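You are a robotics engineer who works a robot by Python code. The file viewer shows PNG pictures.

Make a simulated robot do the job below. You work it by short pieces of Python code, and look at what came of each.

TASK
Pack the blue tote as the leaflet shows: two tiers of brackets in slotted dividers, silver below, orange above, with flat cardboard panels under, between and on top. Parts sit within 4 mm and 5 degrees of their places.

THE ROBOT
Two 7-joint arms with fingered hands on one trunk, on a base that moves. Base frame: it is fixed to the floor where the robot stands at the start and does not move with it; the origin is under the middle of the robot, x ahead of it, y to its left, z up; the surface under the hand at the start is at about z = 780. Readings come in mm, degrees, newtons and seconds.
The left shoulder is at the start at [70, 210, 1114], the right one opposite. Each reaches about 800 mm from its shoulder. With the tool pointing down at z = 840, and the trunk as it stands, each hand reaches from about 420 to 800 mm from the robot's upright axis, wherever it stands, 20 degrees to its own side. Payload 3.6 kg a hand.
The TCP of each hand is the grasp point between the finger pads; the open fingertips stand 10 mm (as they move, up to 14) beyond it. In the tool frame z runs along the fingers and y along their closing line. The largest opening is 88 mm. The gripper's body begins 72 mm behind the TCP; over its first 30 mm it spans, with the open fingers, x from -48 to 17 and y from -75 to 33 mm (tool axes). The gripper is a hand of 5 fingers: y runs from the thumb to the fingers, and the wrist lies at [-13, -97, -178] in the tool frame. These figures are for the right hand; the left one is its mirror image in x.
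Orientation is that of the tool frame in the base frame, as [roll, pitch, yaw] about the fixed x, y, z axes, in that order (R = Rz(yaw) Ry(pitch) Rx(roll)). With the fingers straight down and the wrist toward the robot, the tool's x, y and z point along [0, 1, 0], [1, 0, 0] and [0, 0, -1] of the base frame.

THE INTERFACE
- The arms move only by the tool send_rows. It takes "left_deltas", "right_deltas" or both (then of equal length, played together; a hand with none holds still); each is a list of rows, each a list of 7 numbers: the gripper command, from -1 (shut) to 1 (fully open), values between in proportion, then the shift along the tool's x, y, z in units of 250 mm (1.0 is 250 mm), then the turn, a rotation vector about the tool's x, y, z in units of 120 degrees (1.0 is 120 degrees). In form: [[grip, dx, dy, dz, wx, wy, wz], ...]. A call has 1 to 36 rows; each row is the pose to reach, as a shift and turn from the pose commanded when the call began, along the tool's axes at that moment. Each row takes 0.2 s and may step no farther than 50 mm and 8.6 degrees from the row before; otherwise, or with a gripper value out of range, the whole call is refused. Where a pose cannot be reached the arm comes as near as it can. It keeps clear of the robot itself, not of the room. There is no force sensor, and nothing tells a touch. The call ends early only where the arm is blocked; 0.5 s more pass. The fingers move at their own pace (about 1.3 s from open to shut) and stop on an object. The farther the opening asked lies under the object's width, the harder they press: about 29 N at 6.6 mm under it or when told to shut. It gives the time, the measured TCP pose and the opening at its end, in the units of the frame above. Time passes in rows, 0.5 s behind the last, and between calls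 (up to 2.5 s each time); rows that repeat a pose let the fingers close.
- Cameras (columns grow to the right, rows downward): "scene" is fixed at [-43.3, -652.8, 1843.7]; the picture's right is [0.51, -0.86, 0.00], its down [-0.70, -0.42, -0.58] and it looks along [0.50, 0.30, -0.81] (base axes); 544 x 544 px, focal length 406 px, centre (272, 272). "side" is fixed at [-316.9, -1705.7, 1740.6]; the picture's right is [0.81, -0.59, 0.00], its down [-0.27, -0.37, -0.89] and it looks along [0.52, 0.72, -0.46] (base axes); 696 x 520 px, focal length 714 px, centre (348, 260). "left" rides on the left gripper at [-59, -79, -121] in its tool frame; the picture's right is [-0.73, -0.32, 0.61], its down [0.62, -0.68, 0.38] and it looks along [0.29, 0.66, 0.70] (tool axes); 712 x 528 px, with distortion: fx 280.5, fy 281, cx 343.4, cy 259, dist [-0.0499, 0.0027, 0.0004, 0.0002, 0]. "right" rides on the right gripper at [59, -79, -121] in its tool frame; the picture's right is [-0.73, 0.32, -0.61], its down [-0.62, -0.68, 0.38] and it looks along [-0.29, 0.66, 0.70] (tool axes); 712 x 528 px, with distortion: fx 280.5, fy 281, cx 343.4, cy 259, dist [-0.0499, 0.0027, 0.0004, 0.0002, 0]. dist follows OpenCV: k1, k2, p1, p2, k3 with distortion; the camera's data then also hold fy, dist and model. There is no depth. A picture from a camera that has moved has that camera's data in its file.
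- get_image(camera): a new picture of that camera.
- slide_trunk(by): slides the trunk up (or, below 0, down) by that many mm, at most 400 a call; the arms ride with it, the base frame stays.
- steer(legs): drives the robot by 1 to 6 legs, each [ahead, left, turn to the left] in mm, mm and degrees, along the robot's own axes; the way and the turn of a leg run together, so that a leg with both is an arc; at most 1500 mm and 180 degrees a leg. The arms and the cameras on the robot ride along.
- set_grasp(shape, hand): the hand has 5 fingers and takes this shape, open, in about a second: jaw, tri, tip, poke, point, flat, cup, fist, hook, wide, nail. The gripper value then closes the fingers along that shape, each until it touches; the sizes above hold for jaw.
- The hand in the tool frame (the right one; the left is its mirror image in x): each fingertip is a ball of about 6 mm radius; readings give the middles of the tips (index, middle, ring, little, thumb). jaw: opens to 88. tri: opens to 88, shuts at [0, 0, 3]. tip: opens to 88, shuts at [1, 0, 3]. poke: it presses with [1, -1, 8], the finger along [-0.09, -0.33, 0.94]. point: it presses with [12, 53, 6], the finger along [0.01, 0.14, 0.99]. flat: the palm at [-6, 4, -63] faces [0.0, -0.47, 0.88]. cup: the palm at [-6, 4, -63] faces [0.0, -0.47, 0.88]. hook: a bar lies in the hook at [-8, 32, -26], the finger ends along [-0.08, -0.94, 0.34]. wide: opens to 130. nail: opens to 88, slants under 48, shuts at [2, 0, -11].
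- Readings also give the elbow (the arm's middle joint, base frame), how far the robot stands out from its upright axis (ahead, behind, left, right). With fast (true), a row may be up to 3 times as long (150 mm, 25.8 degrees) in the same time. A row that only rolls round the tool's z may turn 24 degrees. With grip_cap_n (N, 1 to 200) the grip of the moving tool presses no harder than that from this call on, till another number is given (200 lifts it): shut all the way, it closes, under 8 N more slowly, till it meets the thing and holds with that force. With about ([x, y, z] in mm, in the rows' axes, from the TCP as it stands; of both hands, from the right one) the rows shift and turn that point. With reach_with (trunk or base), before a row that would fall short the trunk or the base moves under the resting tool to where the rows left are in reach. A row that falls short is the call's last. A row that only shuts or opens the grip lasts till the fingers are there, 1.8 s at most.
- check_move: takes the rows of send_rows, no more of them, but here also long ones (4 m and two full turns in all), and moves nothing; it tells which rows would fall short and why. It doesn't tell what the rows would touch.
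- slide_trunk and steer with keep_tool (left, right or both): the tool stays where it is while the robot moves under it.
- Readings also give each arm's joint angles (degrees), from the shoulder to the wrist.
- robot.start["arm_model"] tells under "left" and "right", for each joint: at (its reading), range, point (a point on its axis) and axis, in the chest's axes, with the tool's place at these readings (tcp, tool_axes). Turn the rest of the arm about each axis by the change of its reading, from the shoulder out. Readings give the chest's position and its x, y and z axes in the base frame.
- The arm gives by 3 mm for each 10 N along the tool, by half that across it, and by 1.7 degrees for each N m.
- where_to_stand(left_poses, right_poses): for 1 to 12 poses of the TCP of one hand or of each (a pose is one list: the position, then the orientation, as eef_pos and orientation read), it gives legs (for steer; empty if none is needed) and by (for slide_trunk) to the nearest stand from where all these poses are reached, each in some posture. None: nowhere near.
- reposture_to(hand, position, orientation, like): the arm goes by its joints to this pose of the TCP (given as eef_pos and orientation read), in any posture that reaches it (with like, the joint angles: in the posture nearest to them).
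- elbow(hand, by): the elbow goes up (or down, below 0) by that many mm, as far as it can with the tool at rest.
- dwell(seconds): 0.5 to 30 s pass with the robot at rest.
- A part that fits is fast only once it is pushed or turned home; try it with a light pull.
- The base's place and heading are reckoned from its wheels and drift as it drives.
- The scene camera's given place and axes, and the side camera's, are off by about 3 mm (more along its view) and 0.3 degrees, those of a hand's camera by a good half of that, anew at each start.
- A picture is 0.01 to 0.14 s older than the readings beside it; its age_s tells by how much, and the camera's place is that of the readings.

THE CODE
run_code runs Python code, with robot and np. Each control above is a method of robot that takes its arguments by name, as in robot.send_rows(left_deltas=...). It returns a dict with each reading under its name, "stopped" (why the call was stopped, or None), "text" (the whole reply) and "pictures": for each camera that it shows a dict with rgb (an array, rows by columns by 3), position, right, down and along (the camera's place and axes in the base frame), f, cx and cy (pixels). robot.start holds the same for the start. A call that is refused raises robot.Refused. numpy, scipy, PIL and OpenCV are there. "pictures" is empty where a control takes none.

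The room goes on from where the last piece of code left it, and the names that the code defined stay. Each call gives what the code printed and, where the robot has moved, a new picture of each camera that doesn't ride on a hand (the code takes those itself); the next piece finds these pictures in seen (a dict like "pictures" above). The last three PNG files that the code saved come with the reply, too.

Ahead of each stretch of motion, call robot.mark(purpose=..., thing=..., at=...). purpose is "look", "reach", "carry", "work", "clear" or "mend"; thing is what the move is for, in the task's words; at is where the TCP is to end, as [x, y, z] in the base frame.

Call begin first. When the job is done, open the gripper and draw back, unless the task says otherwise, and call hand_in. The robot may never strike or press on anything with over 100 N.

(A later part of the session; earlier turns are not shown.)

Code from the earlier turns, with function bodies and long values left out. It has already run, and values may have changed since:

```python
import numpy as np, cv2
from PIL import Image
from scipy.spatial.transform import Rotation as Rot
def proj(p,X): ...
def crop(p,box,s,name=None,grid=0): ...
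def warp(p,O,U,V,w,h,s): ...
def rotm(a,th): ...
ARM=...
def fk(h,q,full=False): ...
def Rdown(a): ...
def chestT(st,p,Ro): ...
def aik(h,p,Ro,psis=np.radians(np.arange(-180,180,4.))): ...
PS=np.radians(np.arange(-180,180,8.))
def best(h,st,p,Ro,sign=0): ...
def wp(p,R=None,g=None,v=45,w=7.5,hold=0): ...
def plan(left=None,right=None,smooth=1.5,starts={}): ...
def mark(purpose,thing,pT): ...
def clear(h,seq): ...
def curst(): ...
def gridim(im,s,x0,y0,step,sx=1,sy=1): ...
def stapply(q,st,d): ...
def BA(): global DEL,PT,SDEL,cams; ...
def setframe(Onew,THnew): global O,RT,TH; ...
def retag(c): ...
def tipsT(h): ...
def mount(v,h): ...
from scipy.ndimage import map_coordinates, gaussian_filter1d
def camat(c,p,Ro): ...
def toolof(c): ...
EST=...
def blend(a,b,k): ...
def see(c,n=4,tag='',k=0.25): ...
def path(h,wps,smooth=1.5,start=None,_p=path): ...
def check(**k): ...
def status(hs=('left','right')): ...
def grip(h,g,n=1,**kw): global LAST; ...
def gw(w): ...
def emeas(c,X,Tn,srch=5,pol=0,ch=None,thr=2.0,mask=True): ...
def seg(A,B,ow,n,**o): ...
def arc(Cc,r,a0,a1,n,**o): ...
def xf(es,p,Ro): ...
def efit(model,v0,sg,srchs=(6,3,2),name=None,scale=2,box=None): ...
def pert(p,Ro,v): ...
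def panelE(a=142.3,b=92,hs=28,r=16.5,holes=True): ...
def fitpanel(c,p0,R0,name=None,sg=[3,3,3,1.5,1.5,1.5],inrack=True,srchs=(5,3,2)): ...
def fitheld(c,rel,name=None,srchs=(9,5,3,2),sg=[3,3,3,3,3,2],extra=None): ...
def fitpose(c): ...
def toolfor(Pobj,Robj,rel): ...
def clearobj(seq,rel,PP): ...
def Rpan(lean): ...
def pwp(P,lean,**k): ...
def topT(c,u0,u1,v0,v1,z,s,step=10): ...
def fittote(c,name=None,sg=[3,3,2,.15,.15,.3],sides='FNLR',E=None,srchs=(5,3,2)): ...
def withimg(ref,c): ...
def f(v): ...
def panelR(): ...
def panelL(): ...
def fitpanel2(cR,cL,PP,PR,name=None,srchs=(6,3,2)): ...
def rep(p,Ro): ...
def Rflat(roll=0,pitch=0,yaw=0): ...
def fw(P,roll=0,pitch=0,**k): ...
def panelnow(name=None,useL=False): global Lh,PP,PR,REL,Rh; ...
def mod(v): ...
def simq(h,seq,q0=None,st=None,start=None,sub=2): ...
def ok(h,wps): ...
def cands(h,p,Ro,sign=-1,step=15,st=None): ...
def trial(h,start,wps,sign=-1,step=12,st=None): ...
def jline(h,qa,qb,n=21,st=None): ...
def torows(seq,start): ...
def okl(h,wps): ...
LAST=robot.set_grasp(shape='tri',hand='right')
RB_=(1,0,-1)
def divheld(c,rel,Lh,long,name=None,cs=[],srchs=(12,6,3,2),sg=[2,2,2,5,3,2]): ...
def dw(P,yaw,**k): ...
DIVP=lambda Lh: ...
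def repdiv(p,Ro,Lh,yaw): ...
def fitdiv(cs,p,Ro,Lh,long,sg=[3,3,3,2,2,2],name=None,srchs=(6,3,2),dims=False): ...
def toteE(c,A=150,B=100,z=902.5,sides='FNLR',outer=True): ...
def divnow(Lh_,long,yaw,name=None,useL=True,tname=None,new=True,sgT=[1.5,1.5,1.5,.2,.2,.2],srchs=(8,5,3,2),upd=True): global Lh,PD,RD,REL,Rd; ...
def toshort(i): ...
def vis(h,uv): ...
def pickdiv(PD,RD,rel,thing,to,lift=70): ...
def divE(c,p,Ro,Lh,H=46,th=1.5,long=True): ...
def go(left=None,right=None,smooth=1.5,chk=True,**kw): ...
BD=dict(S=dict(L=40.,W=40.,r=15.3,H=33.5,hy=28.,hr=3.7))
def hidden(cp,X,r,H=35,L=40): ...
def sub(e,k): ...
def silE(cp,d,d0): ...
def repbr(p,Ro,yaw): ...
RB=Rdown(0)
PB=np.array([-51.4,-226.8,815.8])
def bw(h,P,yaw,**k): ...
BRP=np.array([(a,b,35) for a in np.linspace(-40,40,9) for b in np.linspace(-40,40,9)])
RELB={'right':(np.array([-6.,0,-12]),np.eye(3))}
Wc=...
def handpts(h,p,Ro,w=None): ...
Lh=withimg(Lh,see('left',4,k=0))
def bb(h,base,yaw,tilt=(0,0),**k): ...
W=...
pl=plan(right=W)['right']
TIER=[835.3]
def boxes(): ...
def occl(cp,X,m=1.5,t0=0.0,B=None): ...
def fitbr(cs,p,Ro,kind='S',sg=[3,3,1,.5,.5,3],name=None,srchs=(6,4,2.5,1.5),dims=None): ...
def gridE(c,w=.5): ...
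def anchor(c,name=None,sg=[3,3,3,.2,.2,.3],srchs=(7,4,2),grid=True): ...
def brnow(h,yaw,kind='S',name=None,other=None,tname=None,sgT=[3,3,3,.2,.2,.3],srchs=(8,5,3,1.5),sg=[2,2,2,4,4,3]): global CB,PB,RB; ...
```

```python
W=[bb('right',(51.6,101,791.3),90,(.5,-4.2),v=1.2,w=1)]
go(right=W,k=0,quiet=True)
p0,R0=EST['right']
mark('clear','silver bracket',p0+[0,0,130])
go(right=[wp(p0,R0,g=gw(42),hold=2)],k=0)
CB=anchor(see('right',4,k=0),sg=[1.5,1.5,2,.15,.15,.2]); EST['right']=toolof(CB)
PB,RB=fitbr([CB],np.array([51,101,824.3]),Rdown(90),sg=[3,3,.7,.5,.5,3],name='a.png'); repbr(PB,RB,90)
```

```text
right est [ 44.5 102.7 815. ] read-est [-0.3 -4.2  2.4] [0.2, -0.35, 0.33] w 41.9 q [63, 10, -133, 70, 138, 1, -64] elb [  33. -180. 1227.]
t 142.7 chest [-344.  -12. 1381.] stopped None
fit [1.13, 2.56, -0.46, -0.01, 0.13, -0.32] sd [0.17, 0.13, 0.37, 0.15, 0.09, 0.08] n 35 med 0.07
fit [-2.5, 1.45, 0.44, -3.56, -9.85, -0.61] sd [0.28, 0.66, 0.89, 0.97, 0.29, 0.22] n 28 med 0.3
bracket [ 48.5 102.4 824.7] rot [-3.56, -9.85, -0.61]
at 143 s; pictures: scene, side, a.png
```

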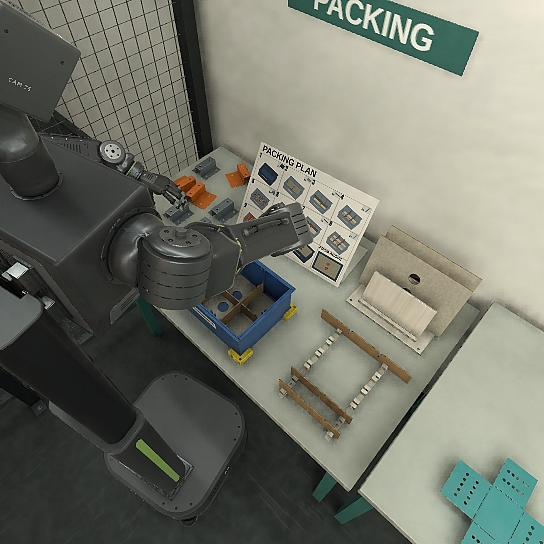

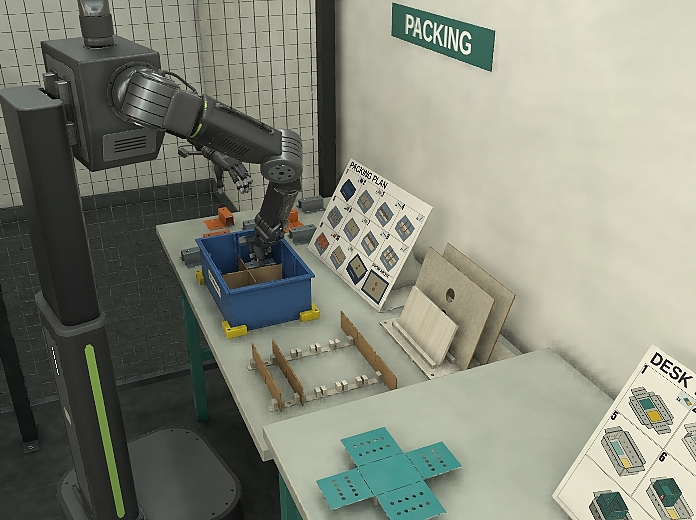

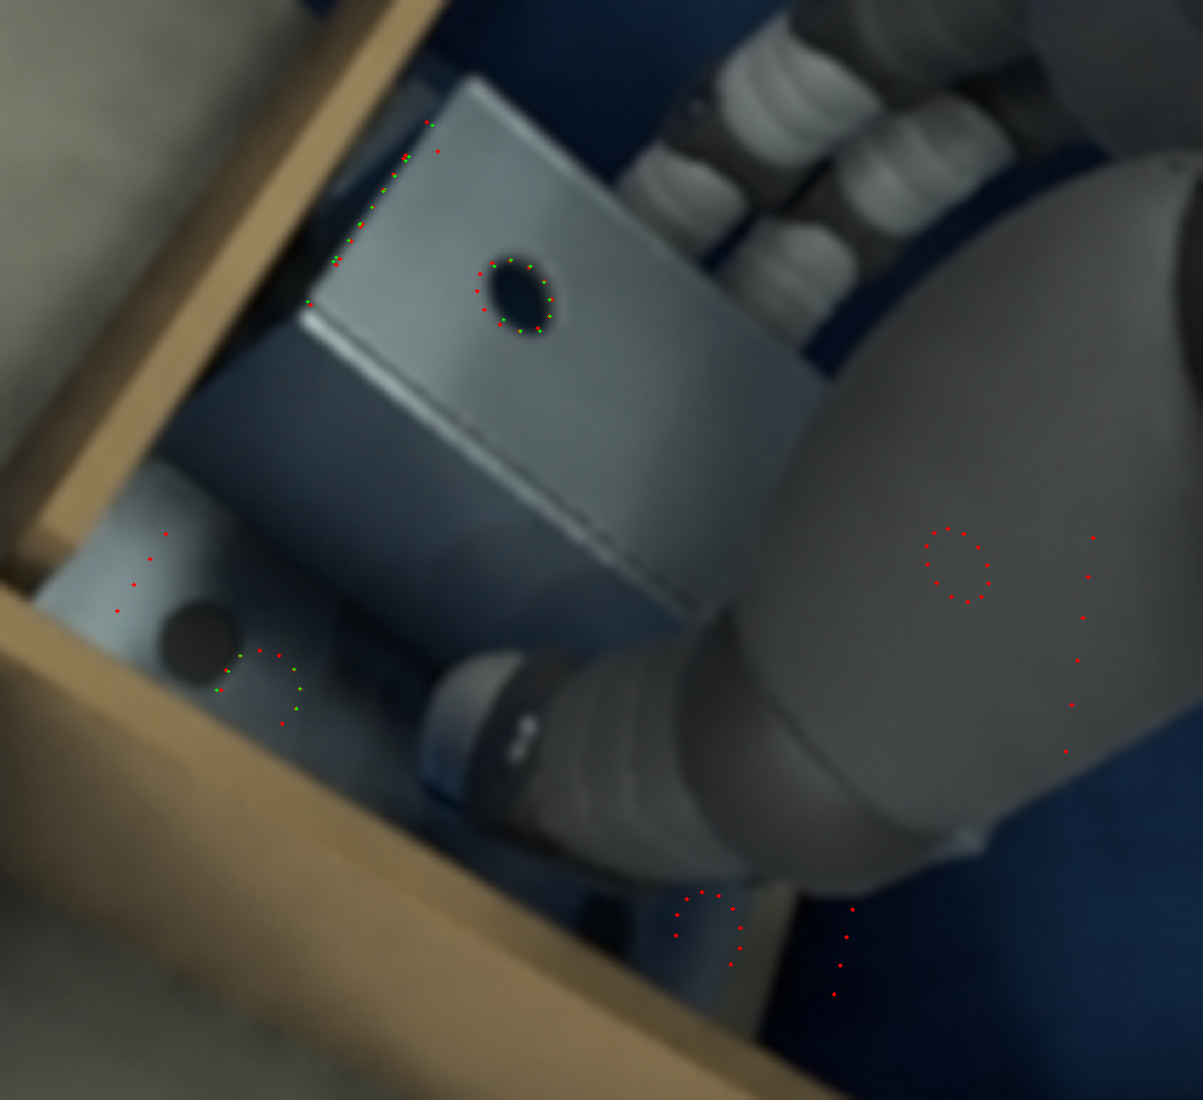

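```python
def fitflat(cs,p,yaw,kind='S',name=None,srchs=(5,3,1.5),rng=7,tl=False):
    d0=BD[kind]; fn=silE if kind=='S' else oraE; p=np.array(p,float); Ro=Rdown(yaw)
    # coarse search on the holes
    def score(du,dv,da):
        s=0; RR=Rdown(yaw+da); pp=p+[du,dv,0]
        for c,g,Es in zip(cs,G,E0):
            uv=proj(c,pp+Es@RR.T); s+=np.minimum(map_coordinates(g,[uv[:,1],uv[:,0]],order=1,mode='nearest'),25).sum()
        return s
    G=[];E0=[]
    for c in cs:
        b=cv2.GaussianBlur(np.sqrt(c['f32'])*16,(0,0),.9); G.append(np.sqrt((cv2.Sobel(b,cv2.CV_32F,1,0)**2+cv2.Sobel(b,cv2.CV_32F,0,1)**2).sum(2))/8)
        X=np.concatenate([e['X'] for e in fn(Ro.T@(c['position']-p),d0,d0)]); Xw=p+X@Ro.T; k=~occl(c['position'],Xw)
        if c['cam'] in EST: k&=np.array([vis(c['cam'],u) for u in proj(c,Xw)])
        E0.append(X[k])
    if rng:
        g=[(score(a,b,c_),a,b,c_) for a in np.arange(-rng,rng+.1,1) for b in np.arange(-rng,rng+.1,1) for c_ in np.arange(-6,6.1,1.5)]; _,a,b,c_=max(g); p=p+[a,b,0]; yaw+=c_; Ro=Rdown(yaw); srchs=(3,2,1.5)
    K=[[~occl(c['position'],e['X']) for e in xf(fn(Ro.T@(c['position']-p),d0,d0),p,Ro)] for c in cs]
    full=lambda v:[v[0],v[1],v[3] if tl else 0,0,0,v[2]]
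    def mod(v):
        pp,RR=pert(p,Ro,full(v)); return [(c,[sub(e,k) for e,k in zip(xf(fn(Ro.T@(c['position']-p),d0,d0),pp,RR),ks) if k.any()]) for c,ks in zip(cs,K)]
    v=efit(mod,[0]*(4 if tl else 3),[4,4,4]+([1.5] if tl else []),name=name,srchs=srchs)
    return pert(p,Ro,full(v))
PB,RB=fitflat([CB],[51,101,824.3],90,name='a.png'); repbr(PB,RB,90)
Image.fromarray(np.hstack([topT(CB,-10,110,40,160,824.3,6),topT(CB,-10,110,40,160,790.8,6)])).save('b.png')
```

```text
fit [0.1, -0.7, -1.58] sd [0.07, 0.19, 0.27] n 24 med 0.2
bracket [ 48.1  99.3 824.3] rot [0.0, 0.0, -3.08]
at 143 s; pictures: a.png, b.png
```

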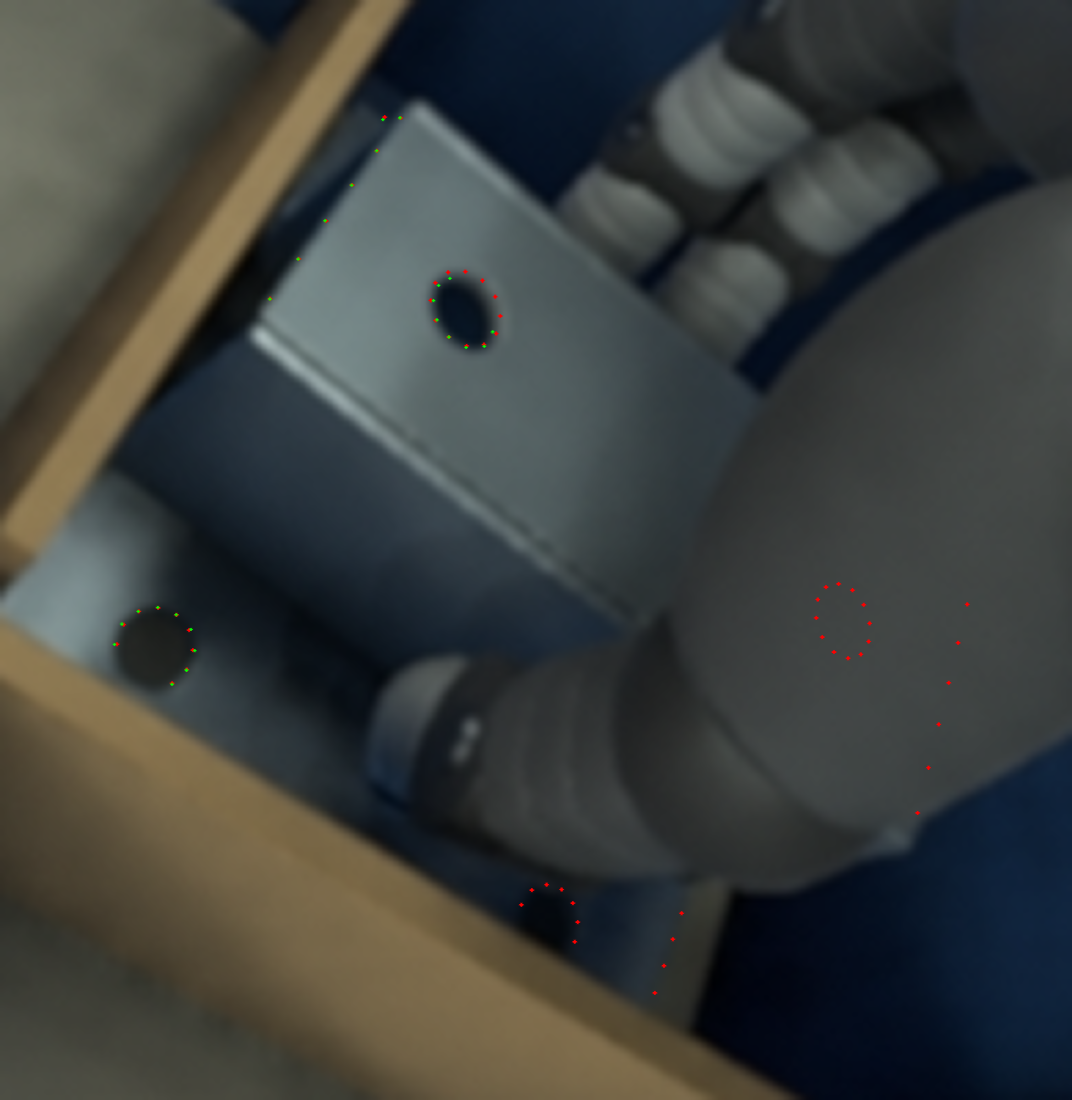

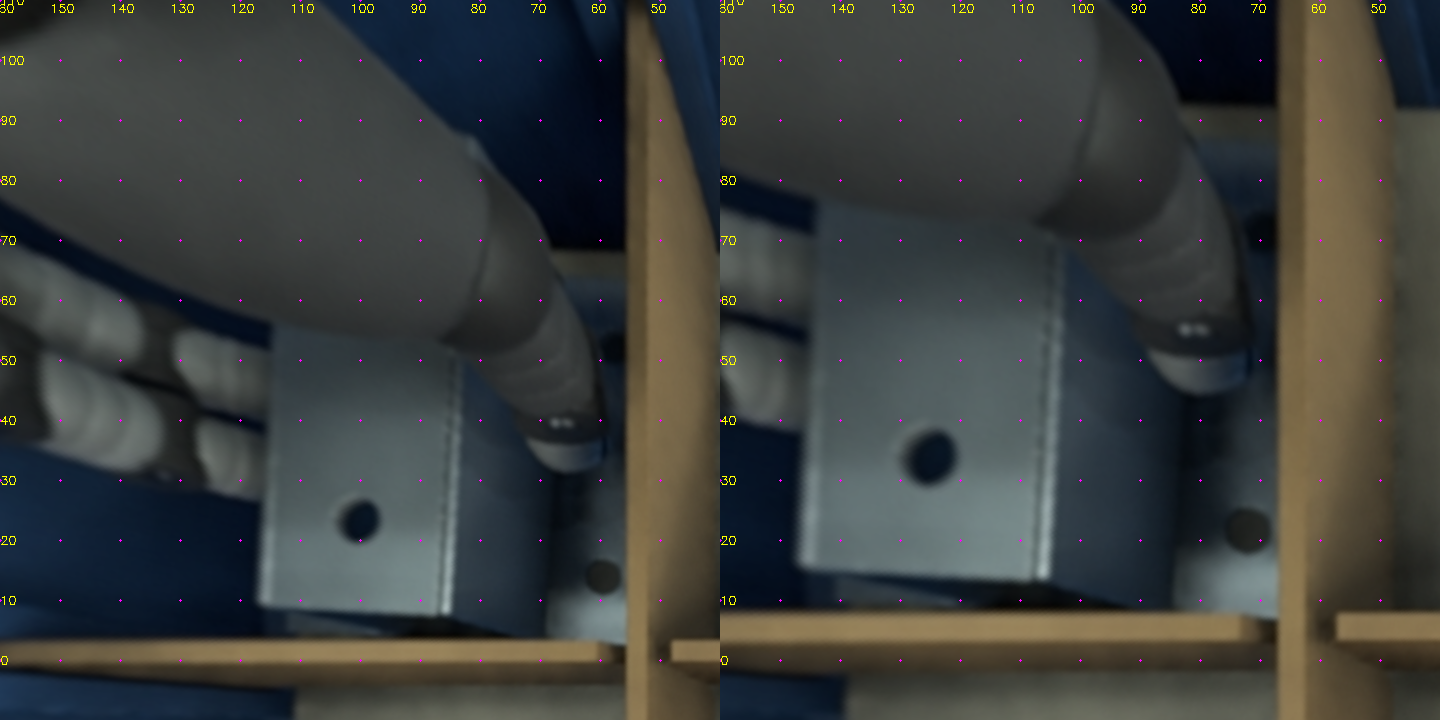

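```python
print(EST['right'][0],np.degrees(Rot.from_matrix(EST['right'][1]@Rdown(90).T).as_rotvec()))
mark('mend','silver bracket',EST['right'][0]+[2.5,1,0])
grip('right',-1,grip_cap_n=10)
CB=anchor(see('right',4,k=0),sg=[1.5,1.5,2,.15,.15,.2]); print(toolof(CB)[0]-EST['right'][0]); EST['right']=toolof(CB)
PB,RB=fitflat([CB],[49,100,824.3],90,name='a.png',rng=4); repbr(PB,RB,90)
```

```text
[ 43.  100.4 815.5] [ 1.7  0.9 -0.7]
right est [ 43.  100.4 815.5] read-est [ 1.6 -0.9  1.7] [-0.01, -0.22, 0.01] w 27.2 q [63, 10, -134, 70, 138, 1, -63] elb [  32. -178. 1225.]
t 144.0 chest [-344.  -10. 1379.] stopped None
[[7.6, 18.9, 2.7], [-7.9, 18.9, 2.8], [-20.8, -5.7, -48.5], [-29.8, -6.9, -54.6], [-0.3, -21.4, 2.1]]
fit [-0.23, -0.82, 0.23, -0.01, -0.02, 0.01] sd [0.14, 0.13, 0.36, 0.15, 0.07, 0.07] n 38 med 0.07
[ 0.2  0.8 -0.2]
fit [0.29, 0.24, 0.25] sd [0.08, 0.09, 0.16] n 34 med 0.22
bracket [ 48.3  99.2 824.3] rot [0.0, 0.0, -2.75]
at 144 s; pictures: scene, side, a.png
```

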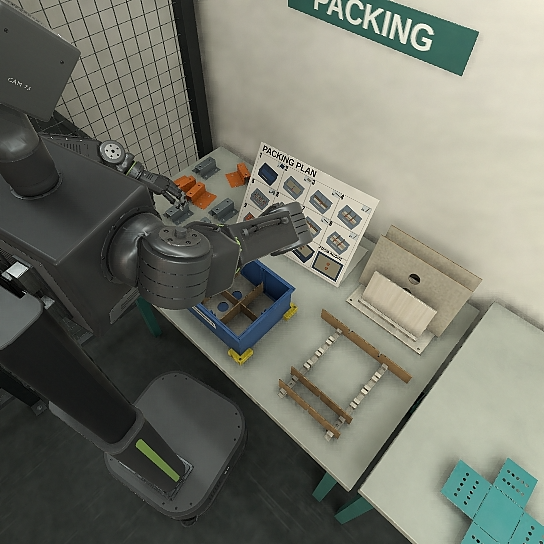

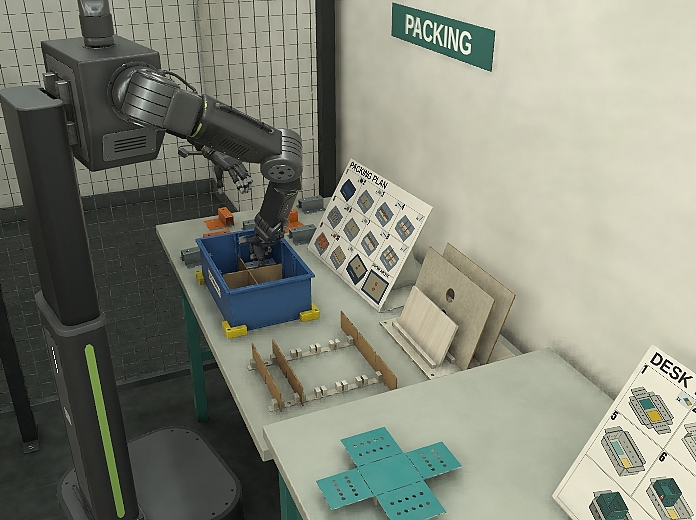

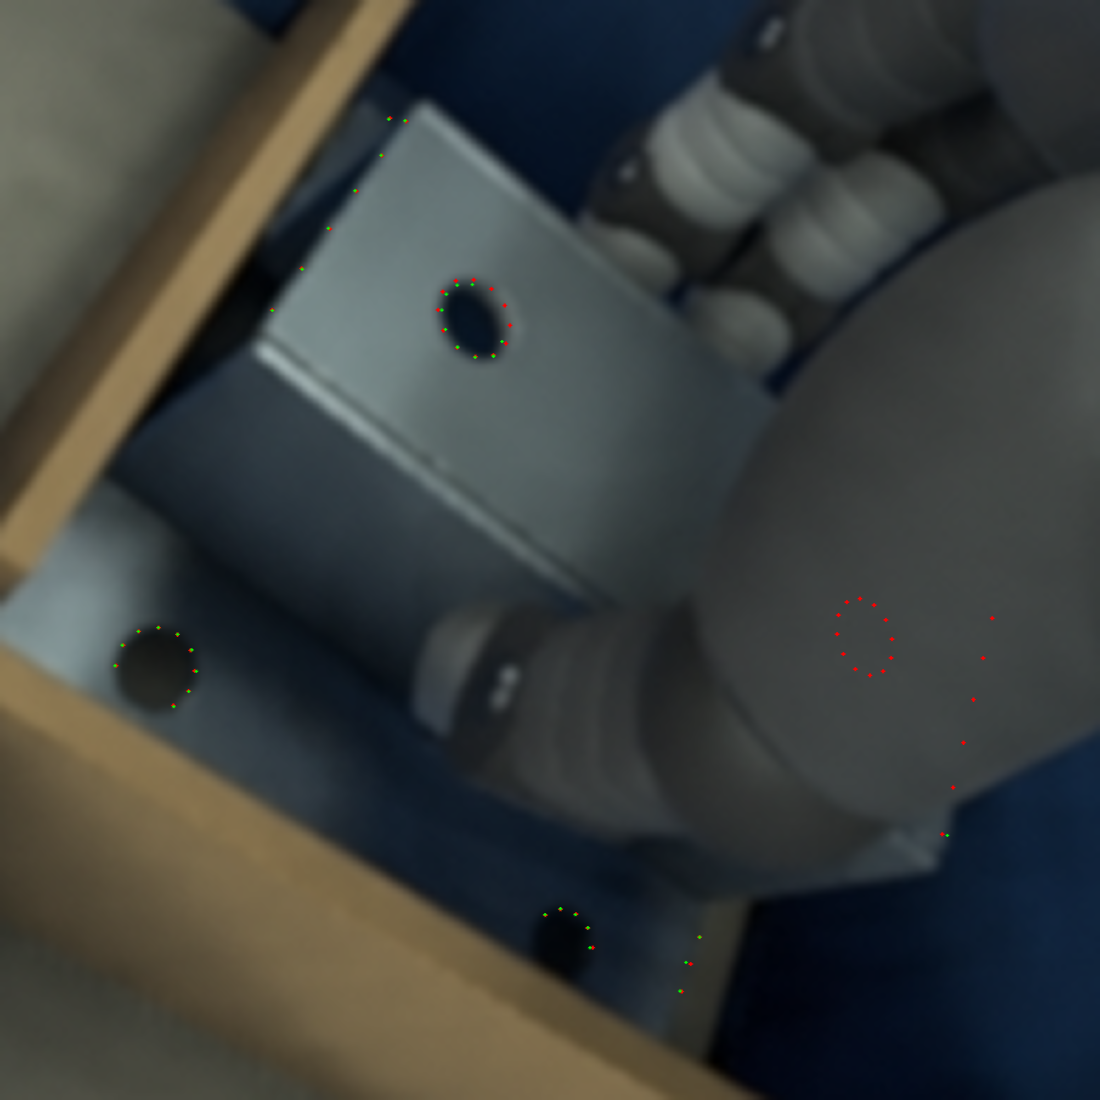

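```python
def nudge(h,PB,RB,tgt,yaw,dz=0.3,k=1.0):
    t,Rt=EST[h]; da=np.degrees(Rot.from_matrix(Rdown(yaw)@RB.T).as_rotvec())[2]*k; Rz=rotm([0,0,1],np.radians(da))
    d=np.r_[(np.array(tgt[:2])-PB[:2])*k,dz]
    go(**{h:[wp(PB+Rz@(t-PB)+d,Rz@Rt,v=1.6,w=1.5)]},k=0,quiet=True)
def flatnow(h,p,yaw,kind='S',name=None,rng=5,sg=[1.5,1.5,2,.15,.15,.2],**k):
    global CB,PB,RB
    CB=anchor(see(h,4,k=0),sg=sg); print('tool-est',np.round(toolof(CB)[0]-EST[h][0],1)); EST[h]=toolof(CB)
    PB,RB=fitflat([CB],p,yaw,kind,name=name,rng=rng,**k); repbr(PB,RB,yaw)
nudge('right',PB,RB,(50.8,100.7),90)
flatnow('right',[51,101,824.3],90,name='a.png')
```

```text
fit [-0.96, -0.1, 0.25, -0.0, -0.12, 0.14] sd [0.15, 0.12, 0.37, 0.15, 0.07, 0.07] n 38 med 0.07
tool-est [ 1.  -0.  -0.3]
fit [-0.49, 0.38, -0.4] sd [0.07, 0.1, 0.14] n 43 med 0.24
bracket [ 51.5 100.4 824.3] rot [0.0, 0.0, -0.4]
at 145 s; pictures: scene, side, a.png
```

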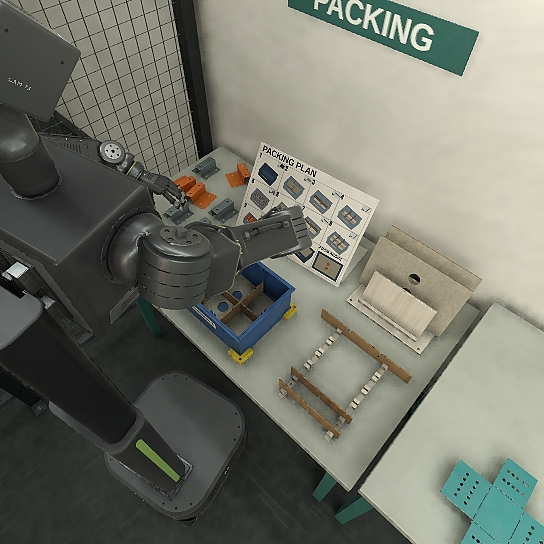

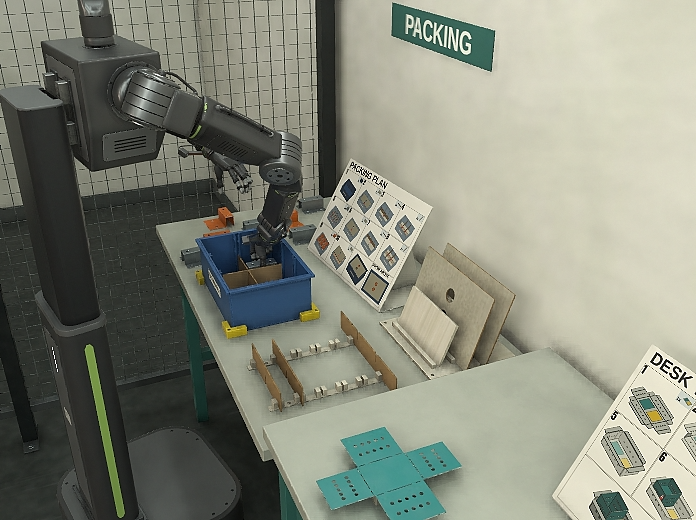

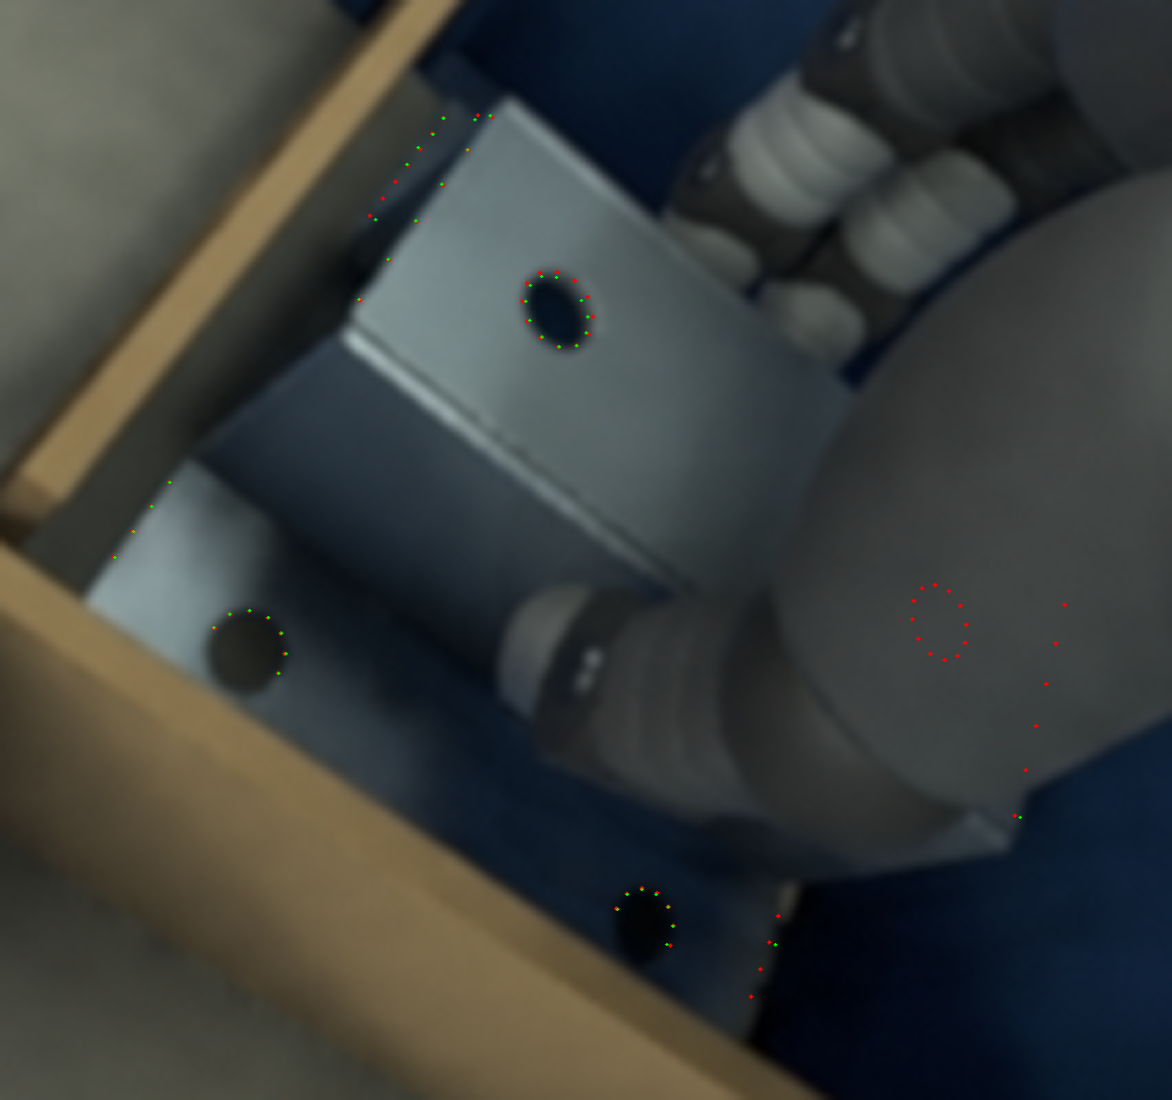

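```python
import time
print(len(PS))
t0=time.time()
for i in range(20): best('left',curst(),np.array([128,281,806]),Rdown(-90),-1)
print((time.time()-t0)/20)
print(ARM['left'].keys(), ARM['left']['rng'].tolist())
p,Ro,pts,_=fk('left',np.zeros(7),True); print(p,Ro,pts)
```

```text
45
0.00029138326644897463
dict_keys(['at', 'rng', 'P', 'A', 'tcp', 'R']) [[-66.0, 170.0], [-23.0, 147.0], [-147.0, 147.0], [2.0, 144.0], [-164.0, 164.0], [-81.0, 81.0], [-172.0, 172.0]]
[  40.   198.3 -798.5] [[ 0.   0.8 -0.6]
 [ 1.  -0.  -0. ]
 [-0.  -0.6 -0.8]] [[  68.4  144.3    0. ]
 [  68.4  212.2   -0.1]
 [  68.6  212.1  -92.1]
 [  98.1  211.7 -306.8]
 [  69.1  211.6 -400.1]
 [  69.4  211.2 -598.2]
 [  69.5  211.1 -653.2]]
at 145 s; pictures: none, as the robot has not moved
```

```python
WR={'left':np.array([13,-97,-178.]),'right':np.array([-13,-97,-178.])}
def Rg3(a,pt=0,tl=0): return Rdown(a)@rotm([0,1,0],np.radians(tl))@rotm([1,0,0],-np.radians(pt))
print('wrist for tilt +30',Rg3(-90,0,30)@WR['left'],' -30',Rg3(-90,0,-30)@WR['left'])
def bst(h,st,p,Ro,sign=-1,ev=565):
    pc,Rc=chestT(st,p,Ro); q,el,ps=aik(h,pc,Rc,PS); sg=1 if h=='left' else -1
    if not len(q): return None,-1
    a=np.radians(st[2]); v=st[1]+el[:,0]*np.sin(a)+el[:,1]*np.cos(a)
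    k=(el[:,1]*sg>170)&(el[:,2]+st[3]>960)&(v<ev)
    if sign: k&=(np.sign(q[:,5])==sign)
    q=q[k]
    if not len(q): return None,-1
    r=ARM[h]['rng']; m=np.minimum(q-r[:,0],r[:,1]-q).min(1); i=m.argmax(); return q[i],m[i]
def mm(h,st,poses,sign=-1):
    o=99
    for p,Ro in poses:
        o=min(o,bst(h,st,np.array(p,float),Ro,sign)[1])
        if o<0: break
    return o
def pp(x,y,z0,a,pt,tl,z1=950): return [((x,y,z),Rg3(a,pt,tl)) for z in (z0,z1)]
import itertools
res=[]
t0=time.time()
for st in itertools.product(range(-340,-199,35),range(-20,201,40),range(-45,11,10),range(1080,1400,60)):
    m=mm('left',st,pp(245,290,804,-90,0,0)+pp(127,399,804,-90,0,0)+pp(45,-101,812,-90,0,0)+pp(-51,-101,812,-90,0,0)+pp(-51,0,812,-90,0,0))
    if m<8: continue
    e=[(min(m,mm('left',st,pp(354,506,804,-90,pt,tl,900)+pp(45,0,812,-90,pt,tl))),pt,tl) for pt in(-10,-20) for tl in (0,20,35)]
    res.append((max(e),m,st,[int(x[0]) for x in e]))
res.sort(key=lambda r:-r[0][0]); print(len(res),time.time()-t0)
for r in res[:25]: print(np.round(r[0]).tolist(),int(r[1]),r[2],r[3])
```

```text
wrist for tilt +30 [-77.7  97.  160.7]  -30 [100.3  97.  147.7]
114 24.657111167907715
[16.0, -10.0, 35.0] 15 (-200, 180, -45, 1380) [-1, 8, 15, 15, 7, -1]
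[15.0, -10.0, 35.0] 15 (-235, 180, -45, 1380) [-1, 9, 15, -1, 9, 3]
[15.0, -10.0, 35.0] 14 (-200, 140, -35, 1380) [-1, 12, 14, 12, 7, 7]
[14.0, -10.0, 35.0] 14 (-200, 180, -35, 1380) [-1, 8, 14, 14, 7, -1]
[14.0, -20.0, 35.0] 13 (-235, 100, -25, 1380) [-1, -1, -1, -1, -1, 13]
[13.0, -20.0, 35.0] 13 (-340, 100, -5, 1200) [-1, -1, -1, -1, -1, 12]
[13.0, -20.0, 35.0] 17 (-340, 180, -25, 1320) [-1, -1, -1, -1, -1, 12]
[13.0, -20.0, 20.0] 12 (-270, 140, -15, 1320) [-1, -1, 7, -1, 12, -1]
[12.0, -20.0, 35.0] 14 (-200, 100, -15, 1380) [-1, -1, 5, -1, 6, 12]
[12.0, -10.0, 35.0] 12 (-235, 180, -35, 1380) [-1, 10, 12, -1, 11, 0]
[12.0, -20.0, 35.0] 11 (-200, 60, -15, 1380) [-1, -1, -1, -1, -1, 11]
[12.0, -10.0, 20.0] 11 (-270, 180, -35, 1320) [-1, 11, 4, 11, 11, 1]
[11.0, -20.0, 35.0] 11 (-340, 140, -15, 1260) [-1, -1, -1, -1, -1, 11]
[11.0, -10.0, 20.0] 11 (-270, 140, -25, 1320) [-1, 11, 9, -1, 11, -1]
[11.0, -10.0, 35.0] 11 (-200, 140, -45, 1380) [-1, 11, 11, -1, 3, 5]
[11.0, -10.0, 35.0] 11 (-270, 180, -35, 1380) [-1, -1, 11, -1, 11, 4]
[11.0, -20.0, 20.0] 11 (-340, 180, -25, 1080) [-1, 10, 7, 0, 11, 10]
[11.0, -10.0, 20.0] 11 (-305, 180, -35, 1320) [-1, 11, 6, -1, 11, 5]
[11.0, -20.0, 20.0] 10 (-305, 180, -25, 1320) [-1, -1, 10, -1, 10, 4]
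[11.0, -20.0, 35.0] 10 (-200, 100, -5, 1380) [-1, -1, -1, -1, -1, 10]
[11.0, -10.0, 0.0] 10 (-235, 180, -35, 1320) [10, 10, 6, 10, 10, -1]
[11.0, -20.0, 0.0] 10 (-200, 180, -35, 1320) [8, 6, 3, 10, 8, -1]
[11.0, -20.0, 35.0] 15 (-235, 100, -15, 1380) [-1, -1, -1, -1, -1, 10]
[10.0, -10.0, 35.0] 10 (-200, 100, -5, 1320) [-1, 10, 10, -1, 2, -1]
[10.0, -20.0, 20.0] 12 (-270, 180, -45, 1380) [-1, -1, 7, -1, 10, 3]
at 145 s; pictures: none, as the robot has not moved
```

```python
PK=dict(SB=(128,281),SC=(245,290),SD=(127,399),SE=(354,506),O3=(232,423),O4=(230,484),O6=(428,369))
def lim(h,q):
    r=ARM[h]['rng']; m=np.minimum(q-r[:,0],r[:,1]-q); return int(m.min()),int(m.argmin()+1)
for st in [curst(),(-300,60,-10,1300),(-290,100,-15,1280),(-300,100,0,1200),(-260,120,-20,1320)]:
    print(np.round(st))
    for n,(x,y) in PK.items():
        o=[]
        for a in (90,45,0,-45,-90):
            for s in (-1,1):
                q,m=bst('left',st,np.array([x,y,804.]),Rdown(a),s); o.append('%8s'%('-' if q is None else '%d(j%d)'%lim('left',q)))
            o.append('|')
        print('  ',n,''.join(o))
    for x,y in ((45,101),(45,0),(45,-101),(-51,101),(-51,0),(-51,-101)):
        o=[]
        for a in (90,45,0,-45,-90):
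            for s in (-1,1):
                q,m=bst('left',st,np.array([x,y,812.]),Rdown(a),s); o.append('%8s'%('-' if q is None else '%d(j%d)'%lim('left',q)))
            o.append('|')
        print('%4d %4d'%(x,y),''.join(o))
```

```text
[-344.  -10.   13. 1379.]
   SB   15(j6)  15(j6)|  26(j6)  18(j5)|  54(j2)   2(j5)|  41(j4)  41(j4)|       -       -|
   SC        -       -|       -       -|       -       -|       -       -|       -       -|
   SD   20(j4)  20(j4)|  39(j6)  15(j5)|  47(j4)  29(j7)|       -       -|       -       -|
   SE        -       -|       -       -|       -       -|       -       -|       -       -|
   O3        -       -|       -       -|       -       -|       -       -|       -       -|
   O4        -       -|       -       -|       -       -|       -       -|       -       -|
   O6        -       -|       -       -|       -       -|       -       -|       -       -|
  45  101        -       -|   8(j6)   8(j6)|  31(j6)   1(j5)|  50(j2)  19(j5)|  42(j2)  42(j2)|
  45    0        -       -|       -       -|  25(j6)  10(j5)|  36(j2)   6(j5)|  29(j2)  29(j2)|
  45 -101        -       -|       -       -|       -       -|       -       -|       -       -|
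 -51  101        -       -|  11(j6)  11(j6)|  33(j2)   7(j5)|  48(j4)  11(j5)|  49(j3)  49(j3)|
 -51    0        -       -|       -       -|  25(j2)  21(j5)|  42(j6)       -|  41(j2)  40(j7)|
 -51 -101        -       -|       -       -|       -       -|  27(j2)       -|  25(j2)  25(j2)|
[-300   60  -10 1300]
   SB        -   4(j3)|  11(j6)  11(j6)|  29(j6)       -|  43(j4)  27(j7)|  44(j6)  46(j3)|
   SC   10(j3)  10(j3)|  17(j3)  17(j3)|  42(j6)   0(j5)|  60(j6)  32(j6)|  26(j5)  32(j6)|
   SD    5(j6)   9(j3)|  19(j6)   2(j5)|  41(j4)   9(j5)|  54(j4)  54(j4)|  30(j5)  35(j6)|
   SE        -       -|  14(j4)  14(j4)|       -       -|       -       -|       -       -|
   O3   15(j3)  15(j3)|  28(j3)  14(j5)|  59(j3)  19(j5)|  44(j6)  53(j6)|       -       -|
   O4   19(j6)  19(j6)|  36(j6)  13(j2)|  68(j6)  29(j7)|  35(j6)  43(j6)|       -       -|
   O6        -       -|       -       -|       -       -|       -       -|       -       -|
  45  101    5(j3)   5(j3)|       -   0(j3)|  20(j2)  13(j5)|  28(j4)       -|  37(j4)  31(j6)|
  45    0        -       -|       -       -|   9(j6)   9(j6)|  25(j6)       -|  44(j4)  23(j7)|
  45 -101        -       -|       -       -|       -       -|  25(j3)       -|  38(j2)  22(j7)|
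 -51  101    0(j6)   0(j6)|       -       -|  22(j4)  22(j4)|  19(j4)   2(j5)|  24(j4)  24(j4)|
 -51    0        -       -|       -       -|  14(j6)  14(j6)|  27(j6)       -|  31(j4)  14(j5)|
 -51 -101        -       -|       -       -|       -       -|  21(j6)   6(j5)|  37(j6)  10(j5)|
[-290  100  -15 1280]
   SB    0(j7)   2(j6)|   4(j6)   4(j6)|  23(j6)       -|  33(j4)  23(j7)|  46(j4)  46(j4)|
   SC    8(j7)   8(j3)|  13(j6)  13(j6)|  34(j6)       -|  55(j4)  25(j6)|  33(j6)  40(j6)|
   SD        -   5(j3)|  14(j6)   3(j5)|  31(j4)   6(j5)|  32(j1)  32(j1)|  35(j5)  42(j6)|
   SE        -       -|  39(j6)  32(j5)|  46(j4)  22(j5)|       -       -|       -       -|
   O3   11(j3)  11(j3)|  21(j6)  11(j3)|  50(j4)  12(j5)|  52(j6)  59(j7)|  22(j5)  27(j6)|
   O4   16(j3)  16(j3)|  28(j6)   9(j5)|  56(j4)  22(j5)|  45(j5)  54(j6)|  12(j5)  15(j6)|
   O6        -       -|  17(j4)  17(j4)|  31(j4)  29(j2)|       -       -|       -       -|
  45  101    6(j6)   6(j6)|       -       -|  14(j6)  14(j6)|  23(j4)       -|  30(j4)  24(j7)|
  45    0        -       -|       -       -|   2(j6)   2(j6)|  19(j6)       -|  40(j4)  18(j6)|
  45 -101        -       -|       -       -|       -       -|  20(j3)   4(j5)|  37(j2)  23(j5)|
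 -51  101        -       -|       -       -|  18(j6)  18(j6)|  16(j4)   1(j5)|  19(j4)  17(j5)|
 -51    0        -       -|       -       -|   2(j6)   2(j6)|  23(j6)   4(j5)|  29(j4)   7(j5)|
 -51 -101        -       -|       -       -|       -       -|  13(j6)   6(j5)|  34(j2)   9(j5)|
[-300  100    0 1200]
   SB        -   4(j6)|   2(j6)   2(j6)|  18(j6)       -|  29(j4)  22(j5)|  39(j6)  39(j6)|
   SC    3(j6)   3(j6)|  13(j6)  13(j6)|  30(j3)  14(j5)|  48(j6)  17(j7)|  28(j5)  30(j6)|
   SD    2(j3)   2(j3)|   5(j3)   5(j3)|  22(j6)   7(j5)|  27(j6)  22(j7)|  10(j6)  10(j6)|
   SE        -       -|  32(j3)  32(j3)|  43(j4)  24(j3)|       -       -|       -       -|
   O3    8(j3)   8(j3)|  16(j6)  16(j6)|  34(j6)  20(j5)|  43(j6)  32(j7)|  18(j6)  20(j6)|
   O4    8(j3)   8(j3)|  22(j6)  22(j6)|  35(j6)  18(j7)|  33(j6)  33(j6)|   8(j6)  10(j6)|
   O6        -       -|       -       -|       -       -|       -       -|       -       -|
  45  101        -       -|       -       -|   3(j6)   3(j6)|  19(j4)   2(j5)|  30(j4)  15(j7)|
  45    0        -       -|       -       -|       -       -|  22(j6)   7(j5)|  40(j2)  18(j3)|
  45 -101        -       -|       -       -|       -       -|       -       -|  23(j2)   6(j7)|
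 -51  101        -       -|       -       -|       -       -|   7(j4)       -|  14(j4)  14(j4)|
 -51    0        -       -|       -       -|       -       -|   8(j6)   2(j5)|  25(j4)  21(j5)|
 -51 -101        -       -|       -       -|       -       -|       -       -|  23(j2)  18(j7)|
[-260  120  -20 1320]
   SB    5(j6)   5(j6)|   8(j6)   8(j6)|  29(j4)       -|  34(j4)  26(j5)|  46(j4)  46(j4)|
   SC    1(j7)   9(j3)|  14(j2)  14(j2)|  31(j6)       -|  53(j4)  28(j7)|  39(j6)  47(j6)|
   SD    1(j7)   6(j6)|  19(j6)   5(j5)|  31(j6)   9(j5)|  29(j6)  29(j6)|  32(j6)  50(j6)|
   SE   33(j2)  33(j2)|  41(j6)  24(j3)|  54(j4)  35(j7)|       -       -|       -       -|
   O3    8(j6)  12(j6)|  20(j6)   7(j5)|  49(j4)   7(j5)|  51(j5)  63(j4)|  27(j6)  34(j6)|
   O4   16(j2)  16(j2)|  27(j6)   2(j5)|  43(j7)  15(j5)|  45(j1)  60(j6)|  19(j6)  24(j6)|
   O6        -       -|  35(j6)  32(j5)|  44(j4)  35(j5)|       -       -|       -       -|
  45  101    5(j6)   5(j6)|       -       -|  19(j6)  19(j6)|  28(j4)       -|  33(j4)  25(j5)|
  45    0        -       -|       -       -|   4(j6)   4(j6)|  25(j6)       -|  43(j4)  16(j5)|
  45 -101        -       -|       -       -|       -       -|  22(j6)   1(j5)|  36(j2)  16(j5)|
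 -51  101        -       -|       -       -|  21(j6)  21(j6)|  24(j4)  11(j5)|  25(j4)  12(j5)|
 -51    0        -       -|       -       -|   2(j6)   2(j6)|  27(j2)  13(j5)|  34(j4)   0(j5)|
 -51 -101        -       -|       -       -|       -       -|  17(j6)  12(j5)|  34(j2)   0(j5)|
at 145 s; pictures: none, as the robot has not moved
```

```python
cS=see('side',2); cC=see('scene',2); st=curst(); Rz=rotm([0,0,1],np.radians(st[2]))
def drawbox(c,im,lo,hi,col,s,off=(0,0)):
    P=np.array([[x,y,z] for x in(lo[0],hi[0]) for y in(lo[1],hi[1]) for z in(lo[2],hi[2])],float)@Rz.T+[st[0],st[1],0]
    for i in range(8):
        for b in(1,2,4):
            if not i&b:
                L=proj(c,np.linspace(P[i],P[i|b],8)); cv2.polylines(im,[((L-off+.5)*s).astype(np.int32)],False,col,1,cv2.LINE_AA)
ims=[]
for c,box in((cS,(0,0,300,520)),(cC,(0,20,300,540))):
    im=crop(c,box,2.2)
    drawbox(c,im,(-230,-70,250),(-70,70,950),(255,0,0),2.2,box[:2]); drawbox(c,im,(-267,-267,0),(267,267,250),(0,255,255),2.2,box[:2]); drawbox(c,im,(-100,-140,st[3]-150),(150,140,st[3]+100),(255,255,0),2.2,box[:2]); ims.append(im)
Image.fromarray(np.hstack(ims)).save('a.png')
```

```text
at 145 s; pictures: a.png
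```

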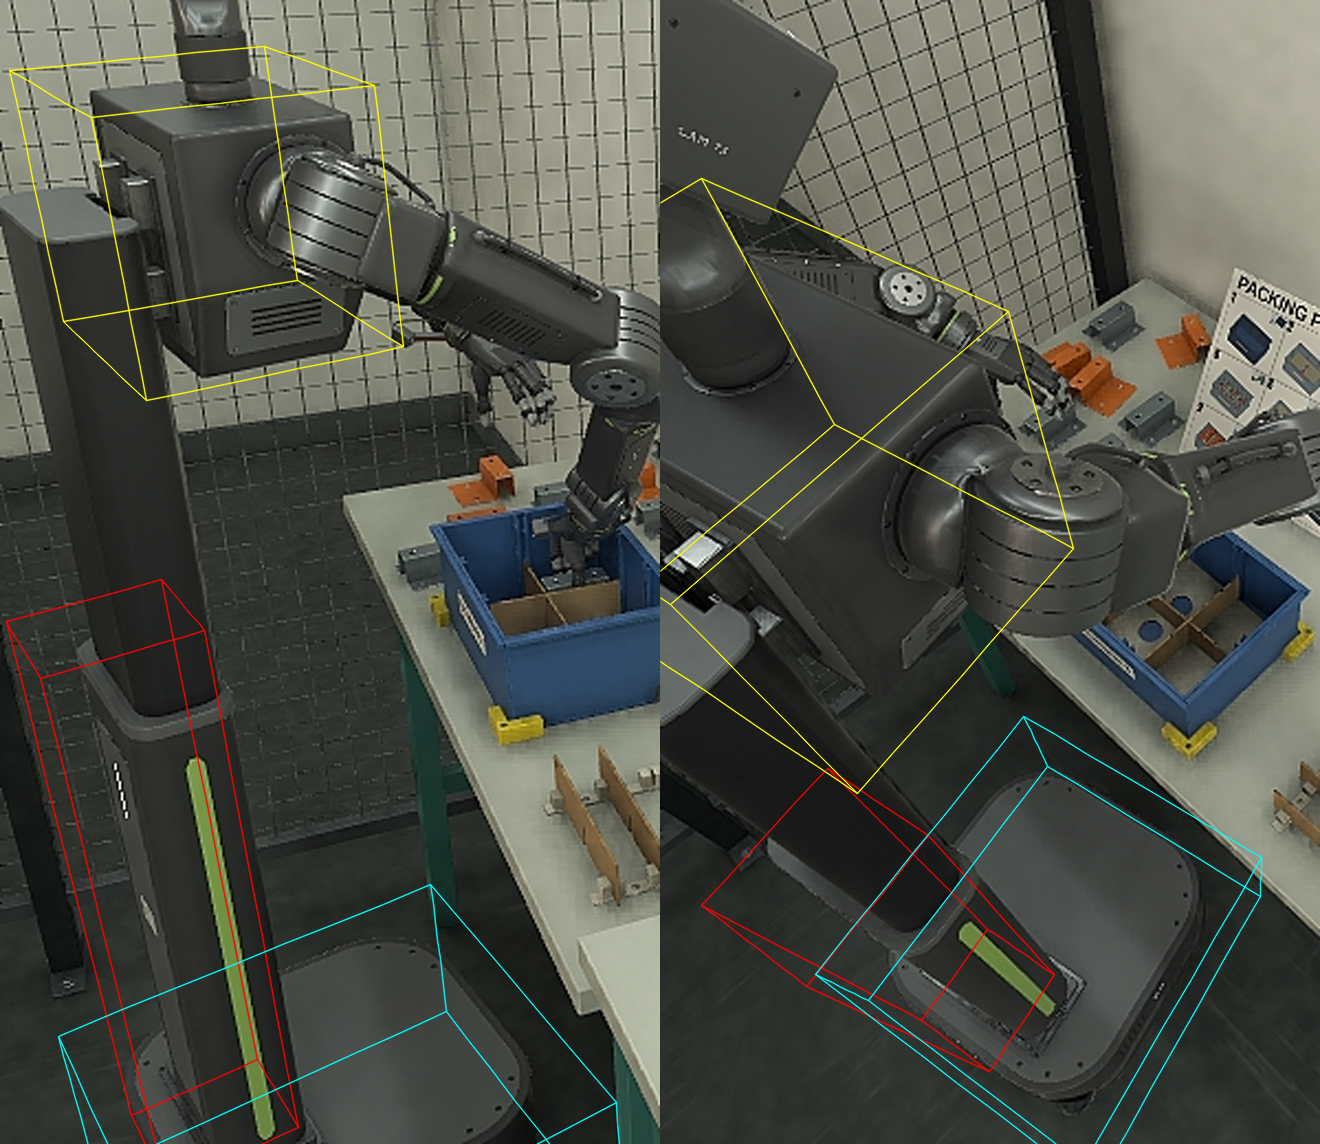

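```python
res=[]
req=pp(245,290,804,-90,0,0,930)+pp(127,399,804,-90,0,0,930)+pp(45,-101,812,-90,0,0,945)+pp(-51,-101,812,-90,0,0,945)+pp(-51,0,812,-90,0,0,945)+pp(45,0,812,-90,0,0,945)+pp(128,281,804,-90,0,0,930)
for st in itertools.product(range(-340,-219,20),range(20,181,20),range(-35,11,5),range(1240,1401,35)):
    m=mm('left',st,pp(354,506,804,90,0,0,870))
    if m<10: continue
    m2=mm('left',st,req)
    if m2>5: res.append((min(m,m2),m,m2,st))
res.sort(key=lambda r:-r[0]); print(len(res))
for r in res[:20]: print(np.round(r[:3]),r[3])
print([r[3]+(int(r[0]),) for r in res if r[3][3]>1370][:10])
```

```text
333
[18. 25. 18.] (-240, 140, -25, 1380)
[16. 26. 16.] (-220, 120, -20, 1380)
[16. 26. 16.] (-220, 180, -35, 1380)
[16. 22. 16.] (-220, 100, -20, 1380)
[15. 18. 15.] (-240, 120, -25, 1380)
[15. 26. 15.] (-220, 140, -25, 1380)
[15. 29. 15.] (-240, 180, -35, 1345)
[14. 28. 14.] (-220, 120, -25, 1380)
[14. 27. 14.] (-220, 180, -35, 1345)
[13. 19. 13.] (-240, 100, -15, 1345)
[13. 23. 13.] (-220, 180, -30, 1345)
[13. 25. 13.] (-280, 140, -30, 1345)
[13. 26. 13.] (-320, 160, -25, 1275)
[13. 23. 13.] (-220, 120, -20, 1345)
[13. 31. 13.] (-240, 140, -30, 1380)
[13. 24. 13.] (-220, 180, -30, 1380)
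[13. 24. 13.] (-220, 160, -25, 1380)
[13. 29. 13.] (-320, 180, -35, 1310)
[13. 28. 13.] (-240, 120, -30, 1380)
[12. 23. 12.] (-260, 120, -15, 1310)
[(-240, 140, -25, 1380, 17), (-220, 120, -20, 1380, 16), (-220, 180, -35, 1380, 16), (-220, 100, -20, 1380, 15), (-240, 120, -25, 1380, 15), (-220, 140, -25, 1380, 14), (-220, 120, -25, 1380, 14), (-240, 140, -30, 1380, 12), (-220, 180, -30, 1380, 12), (-220, 160, -25, 1380, 12)]
at 145 s; pictures: none, as the robot has not moved
```

```python
def prof(c,x=7,s=7):
    t,Rt=toolof(c); sx=1 if c['cam']=='right' else -1
    im=warp(c,t+Rt@[x*sx,-70,-90],Rt[:,1],Rt[:,2],140,110,s); return gridim(np.clip(im.astype(float)*1.6,0,255).astype(np.uint8),s,-70,-90,10,1,1)
Cclosed=CB
p0,R0=EST['right']
mark('clear','silver bracket',p0+[0,0,135])
go(right=[wp(p0,R0,g=gw(40),hold=2),wp(p0+[0,0,22],v=11),wp(p0+[-6,-4,75],v=30),wp(p0+[-8,-15,135],v=35)],k=0)
flatnow('right',[51,101,824.3],90,name='a.png',sg=[3,3,3,.2,.2,.3]); Copen=CB; print(LAST['right_fingertips'])
Image.fromarray(np.vstack([prof(Cclosed),prof(Copen)])).save('b.png')
```

```text
right est [ 38.7  87.4 950.3] read-est [-2.1 -1.5  0.7] [-0.11, -0.27, 0.12] w 40.1 q [93, 10, -148, 101, 145, 10, -53] elb [  72. -173. 1374.]
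t 148.5 chest [-344.  -10. 1379.] stopped None
fit [1.31, 0.72, 0.29, 0.43, 0.1, 0.17] sd [0.25, 0.33, 0.26, 0.23, 0.17, 0.09] n 61 med 0.09
tool-est [-1.1 -0.5 -0.9]
fit [0.26, 0.27, 0.35] sd [0.08, 0.1, 0.14] n 96 med 0.32
bracket [ 51.3  99.3 824.3] rot [0.0, 0.0, 0.35]
[[8.4, 25.9, 3.2], [-6.3, 26.1, 3.6], [-20.8, -5.9, -46.5], [-31.2, -6.8, -51.8], [-0.2, -26.9, 2.3]]
at 148 s; pictures: scene, side, a.png, b.png
```

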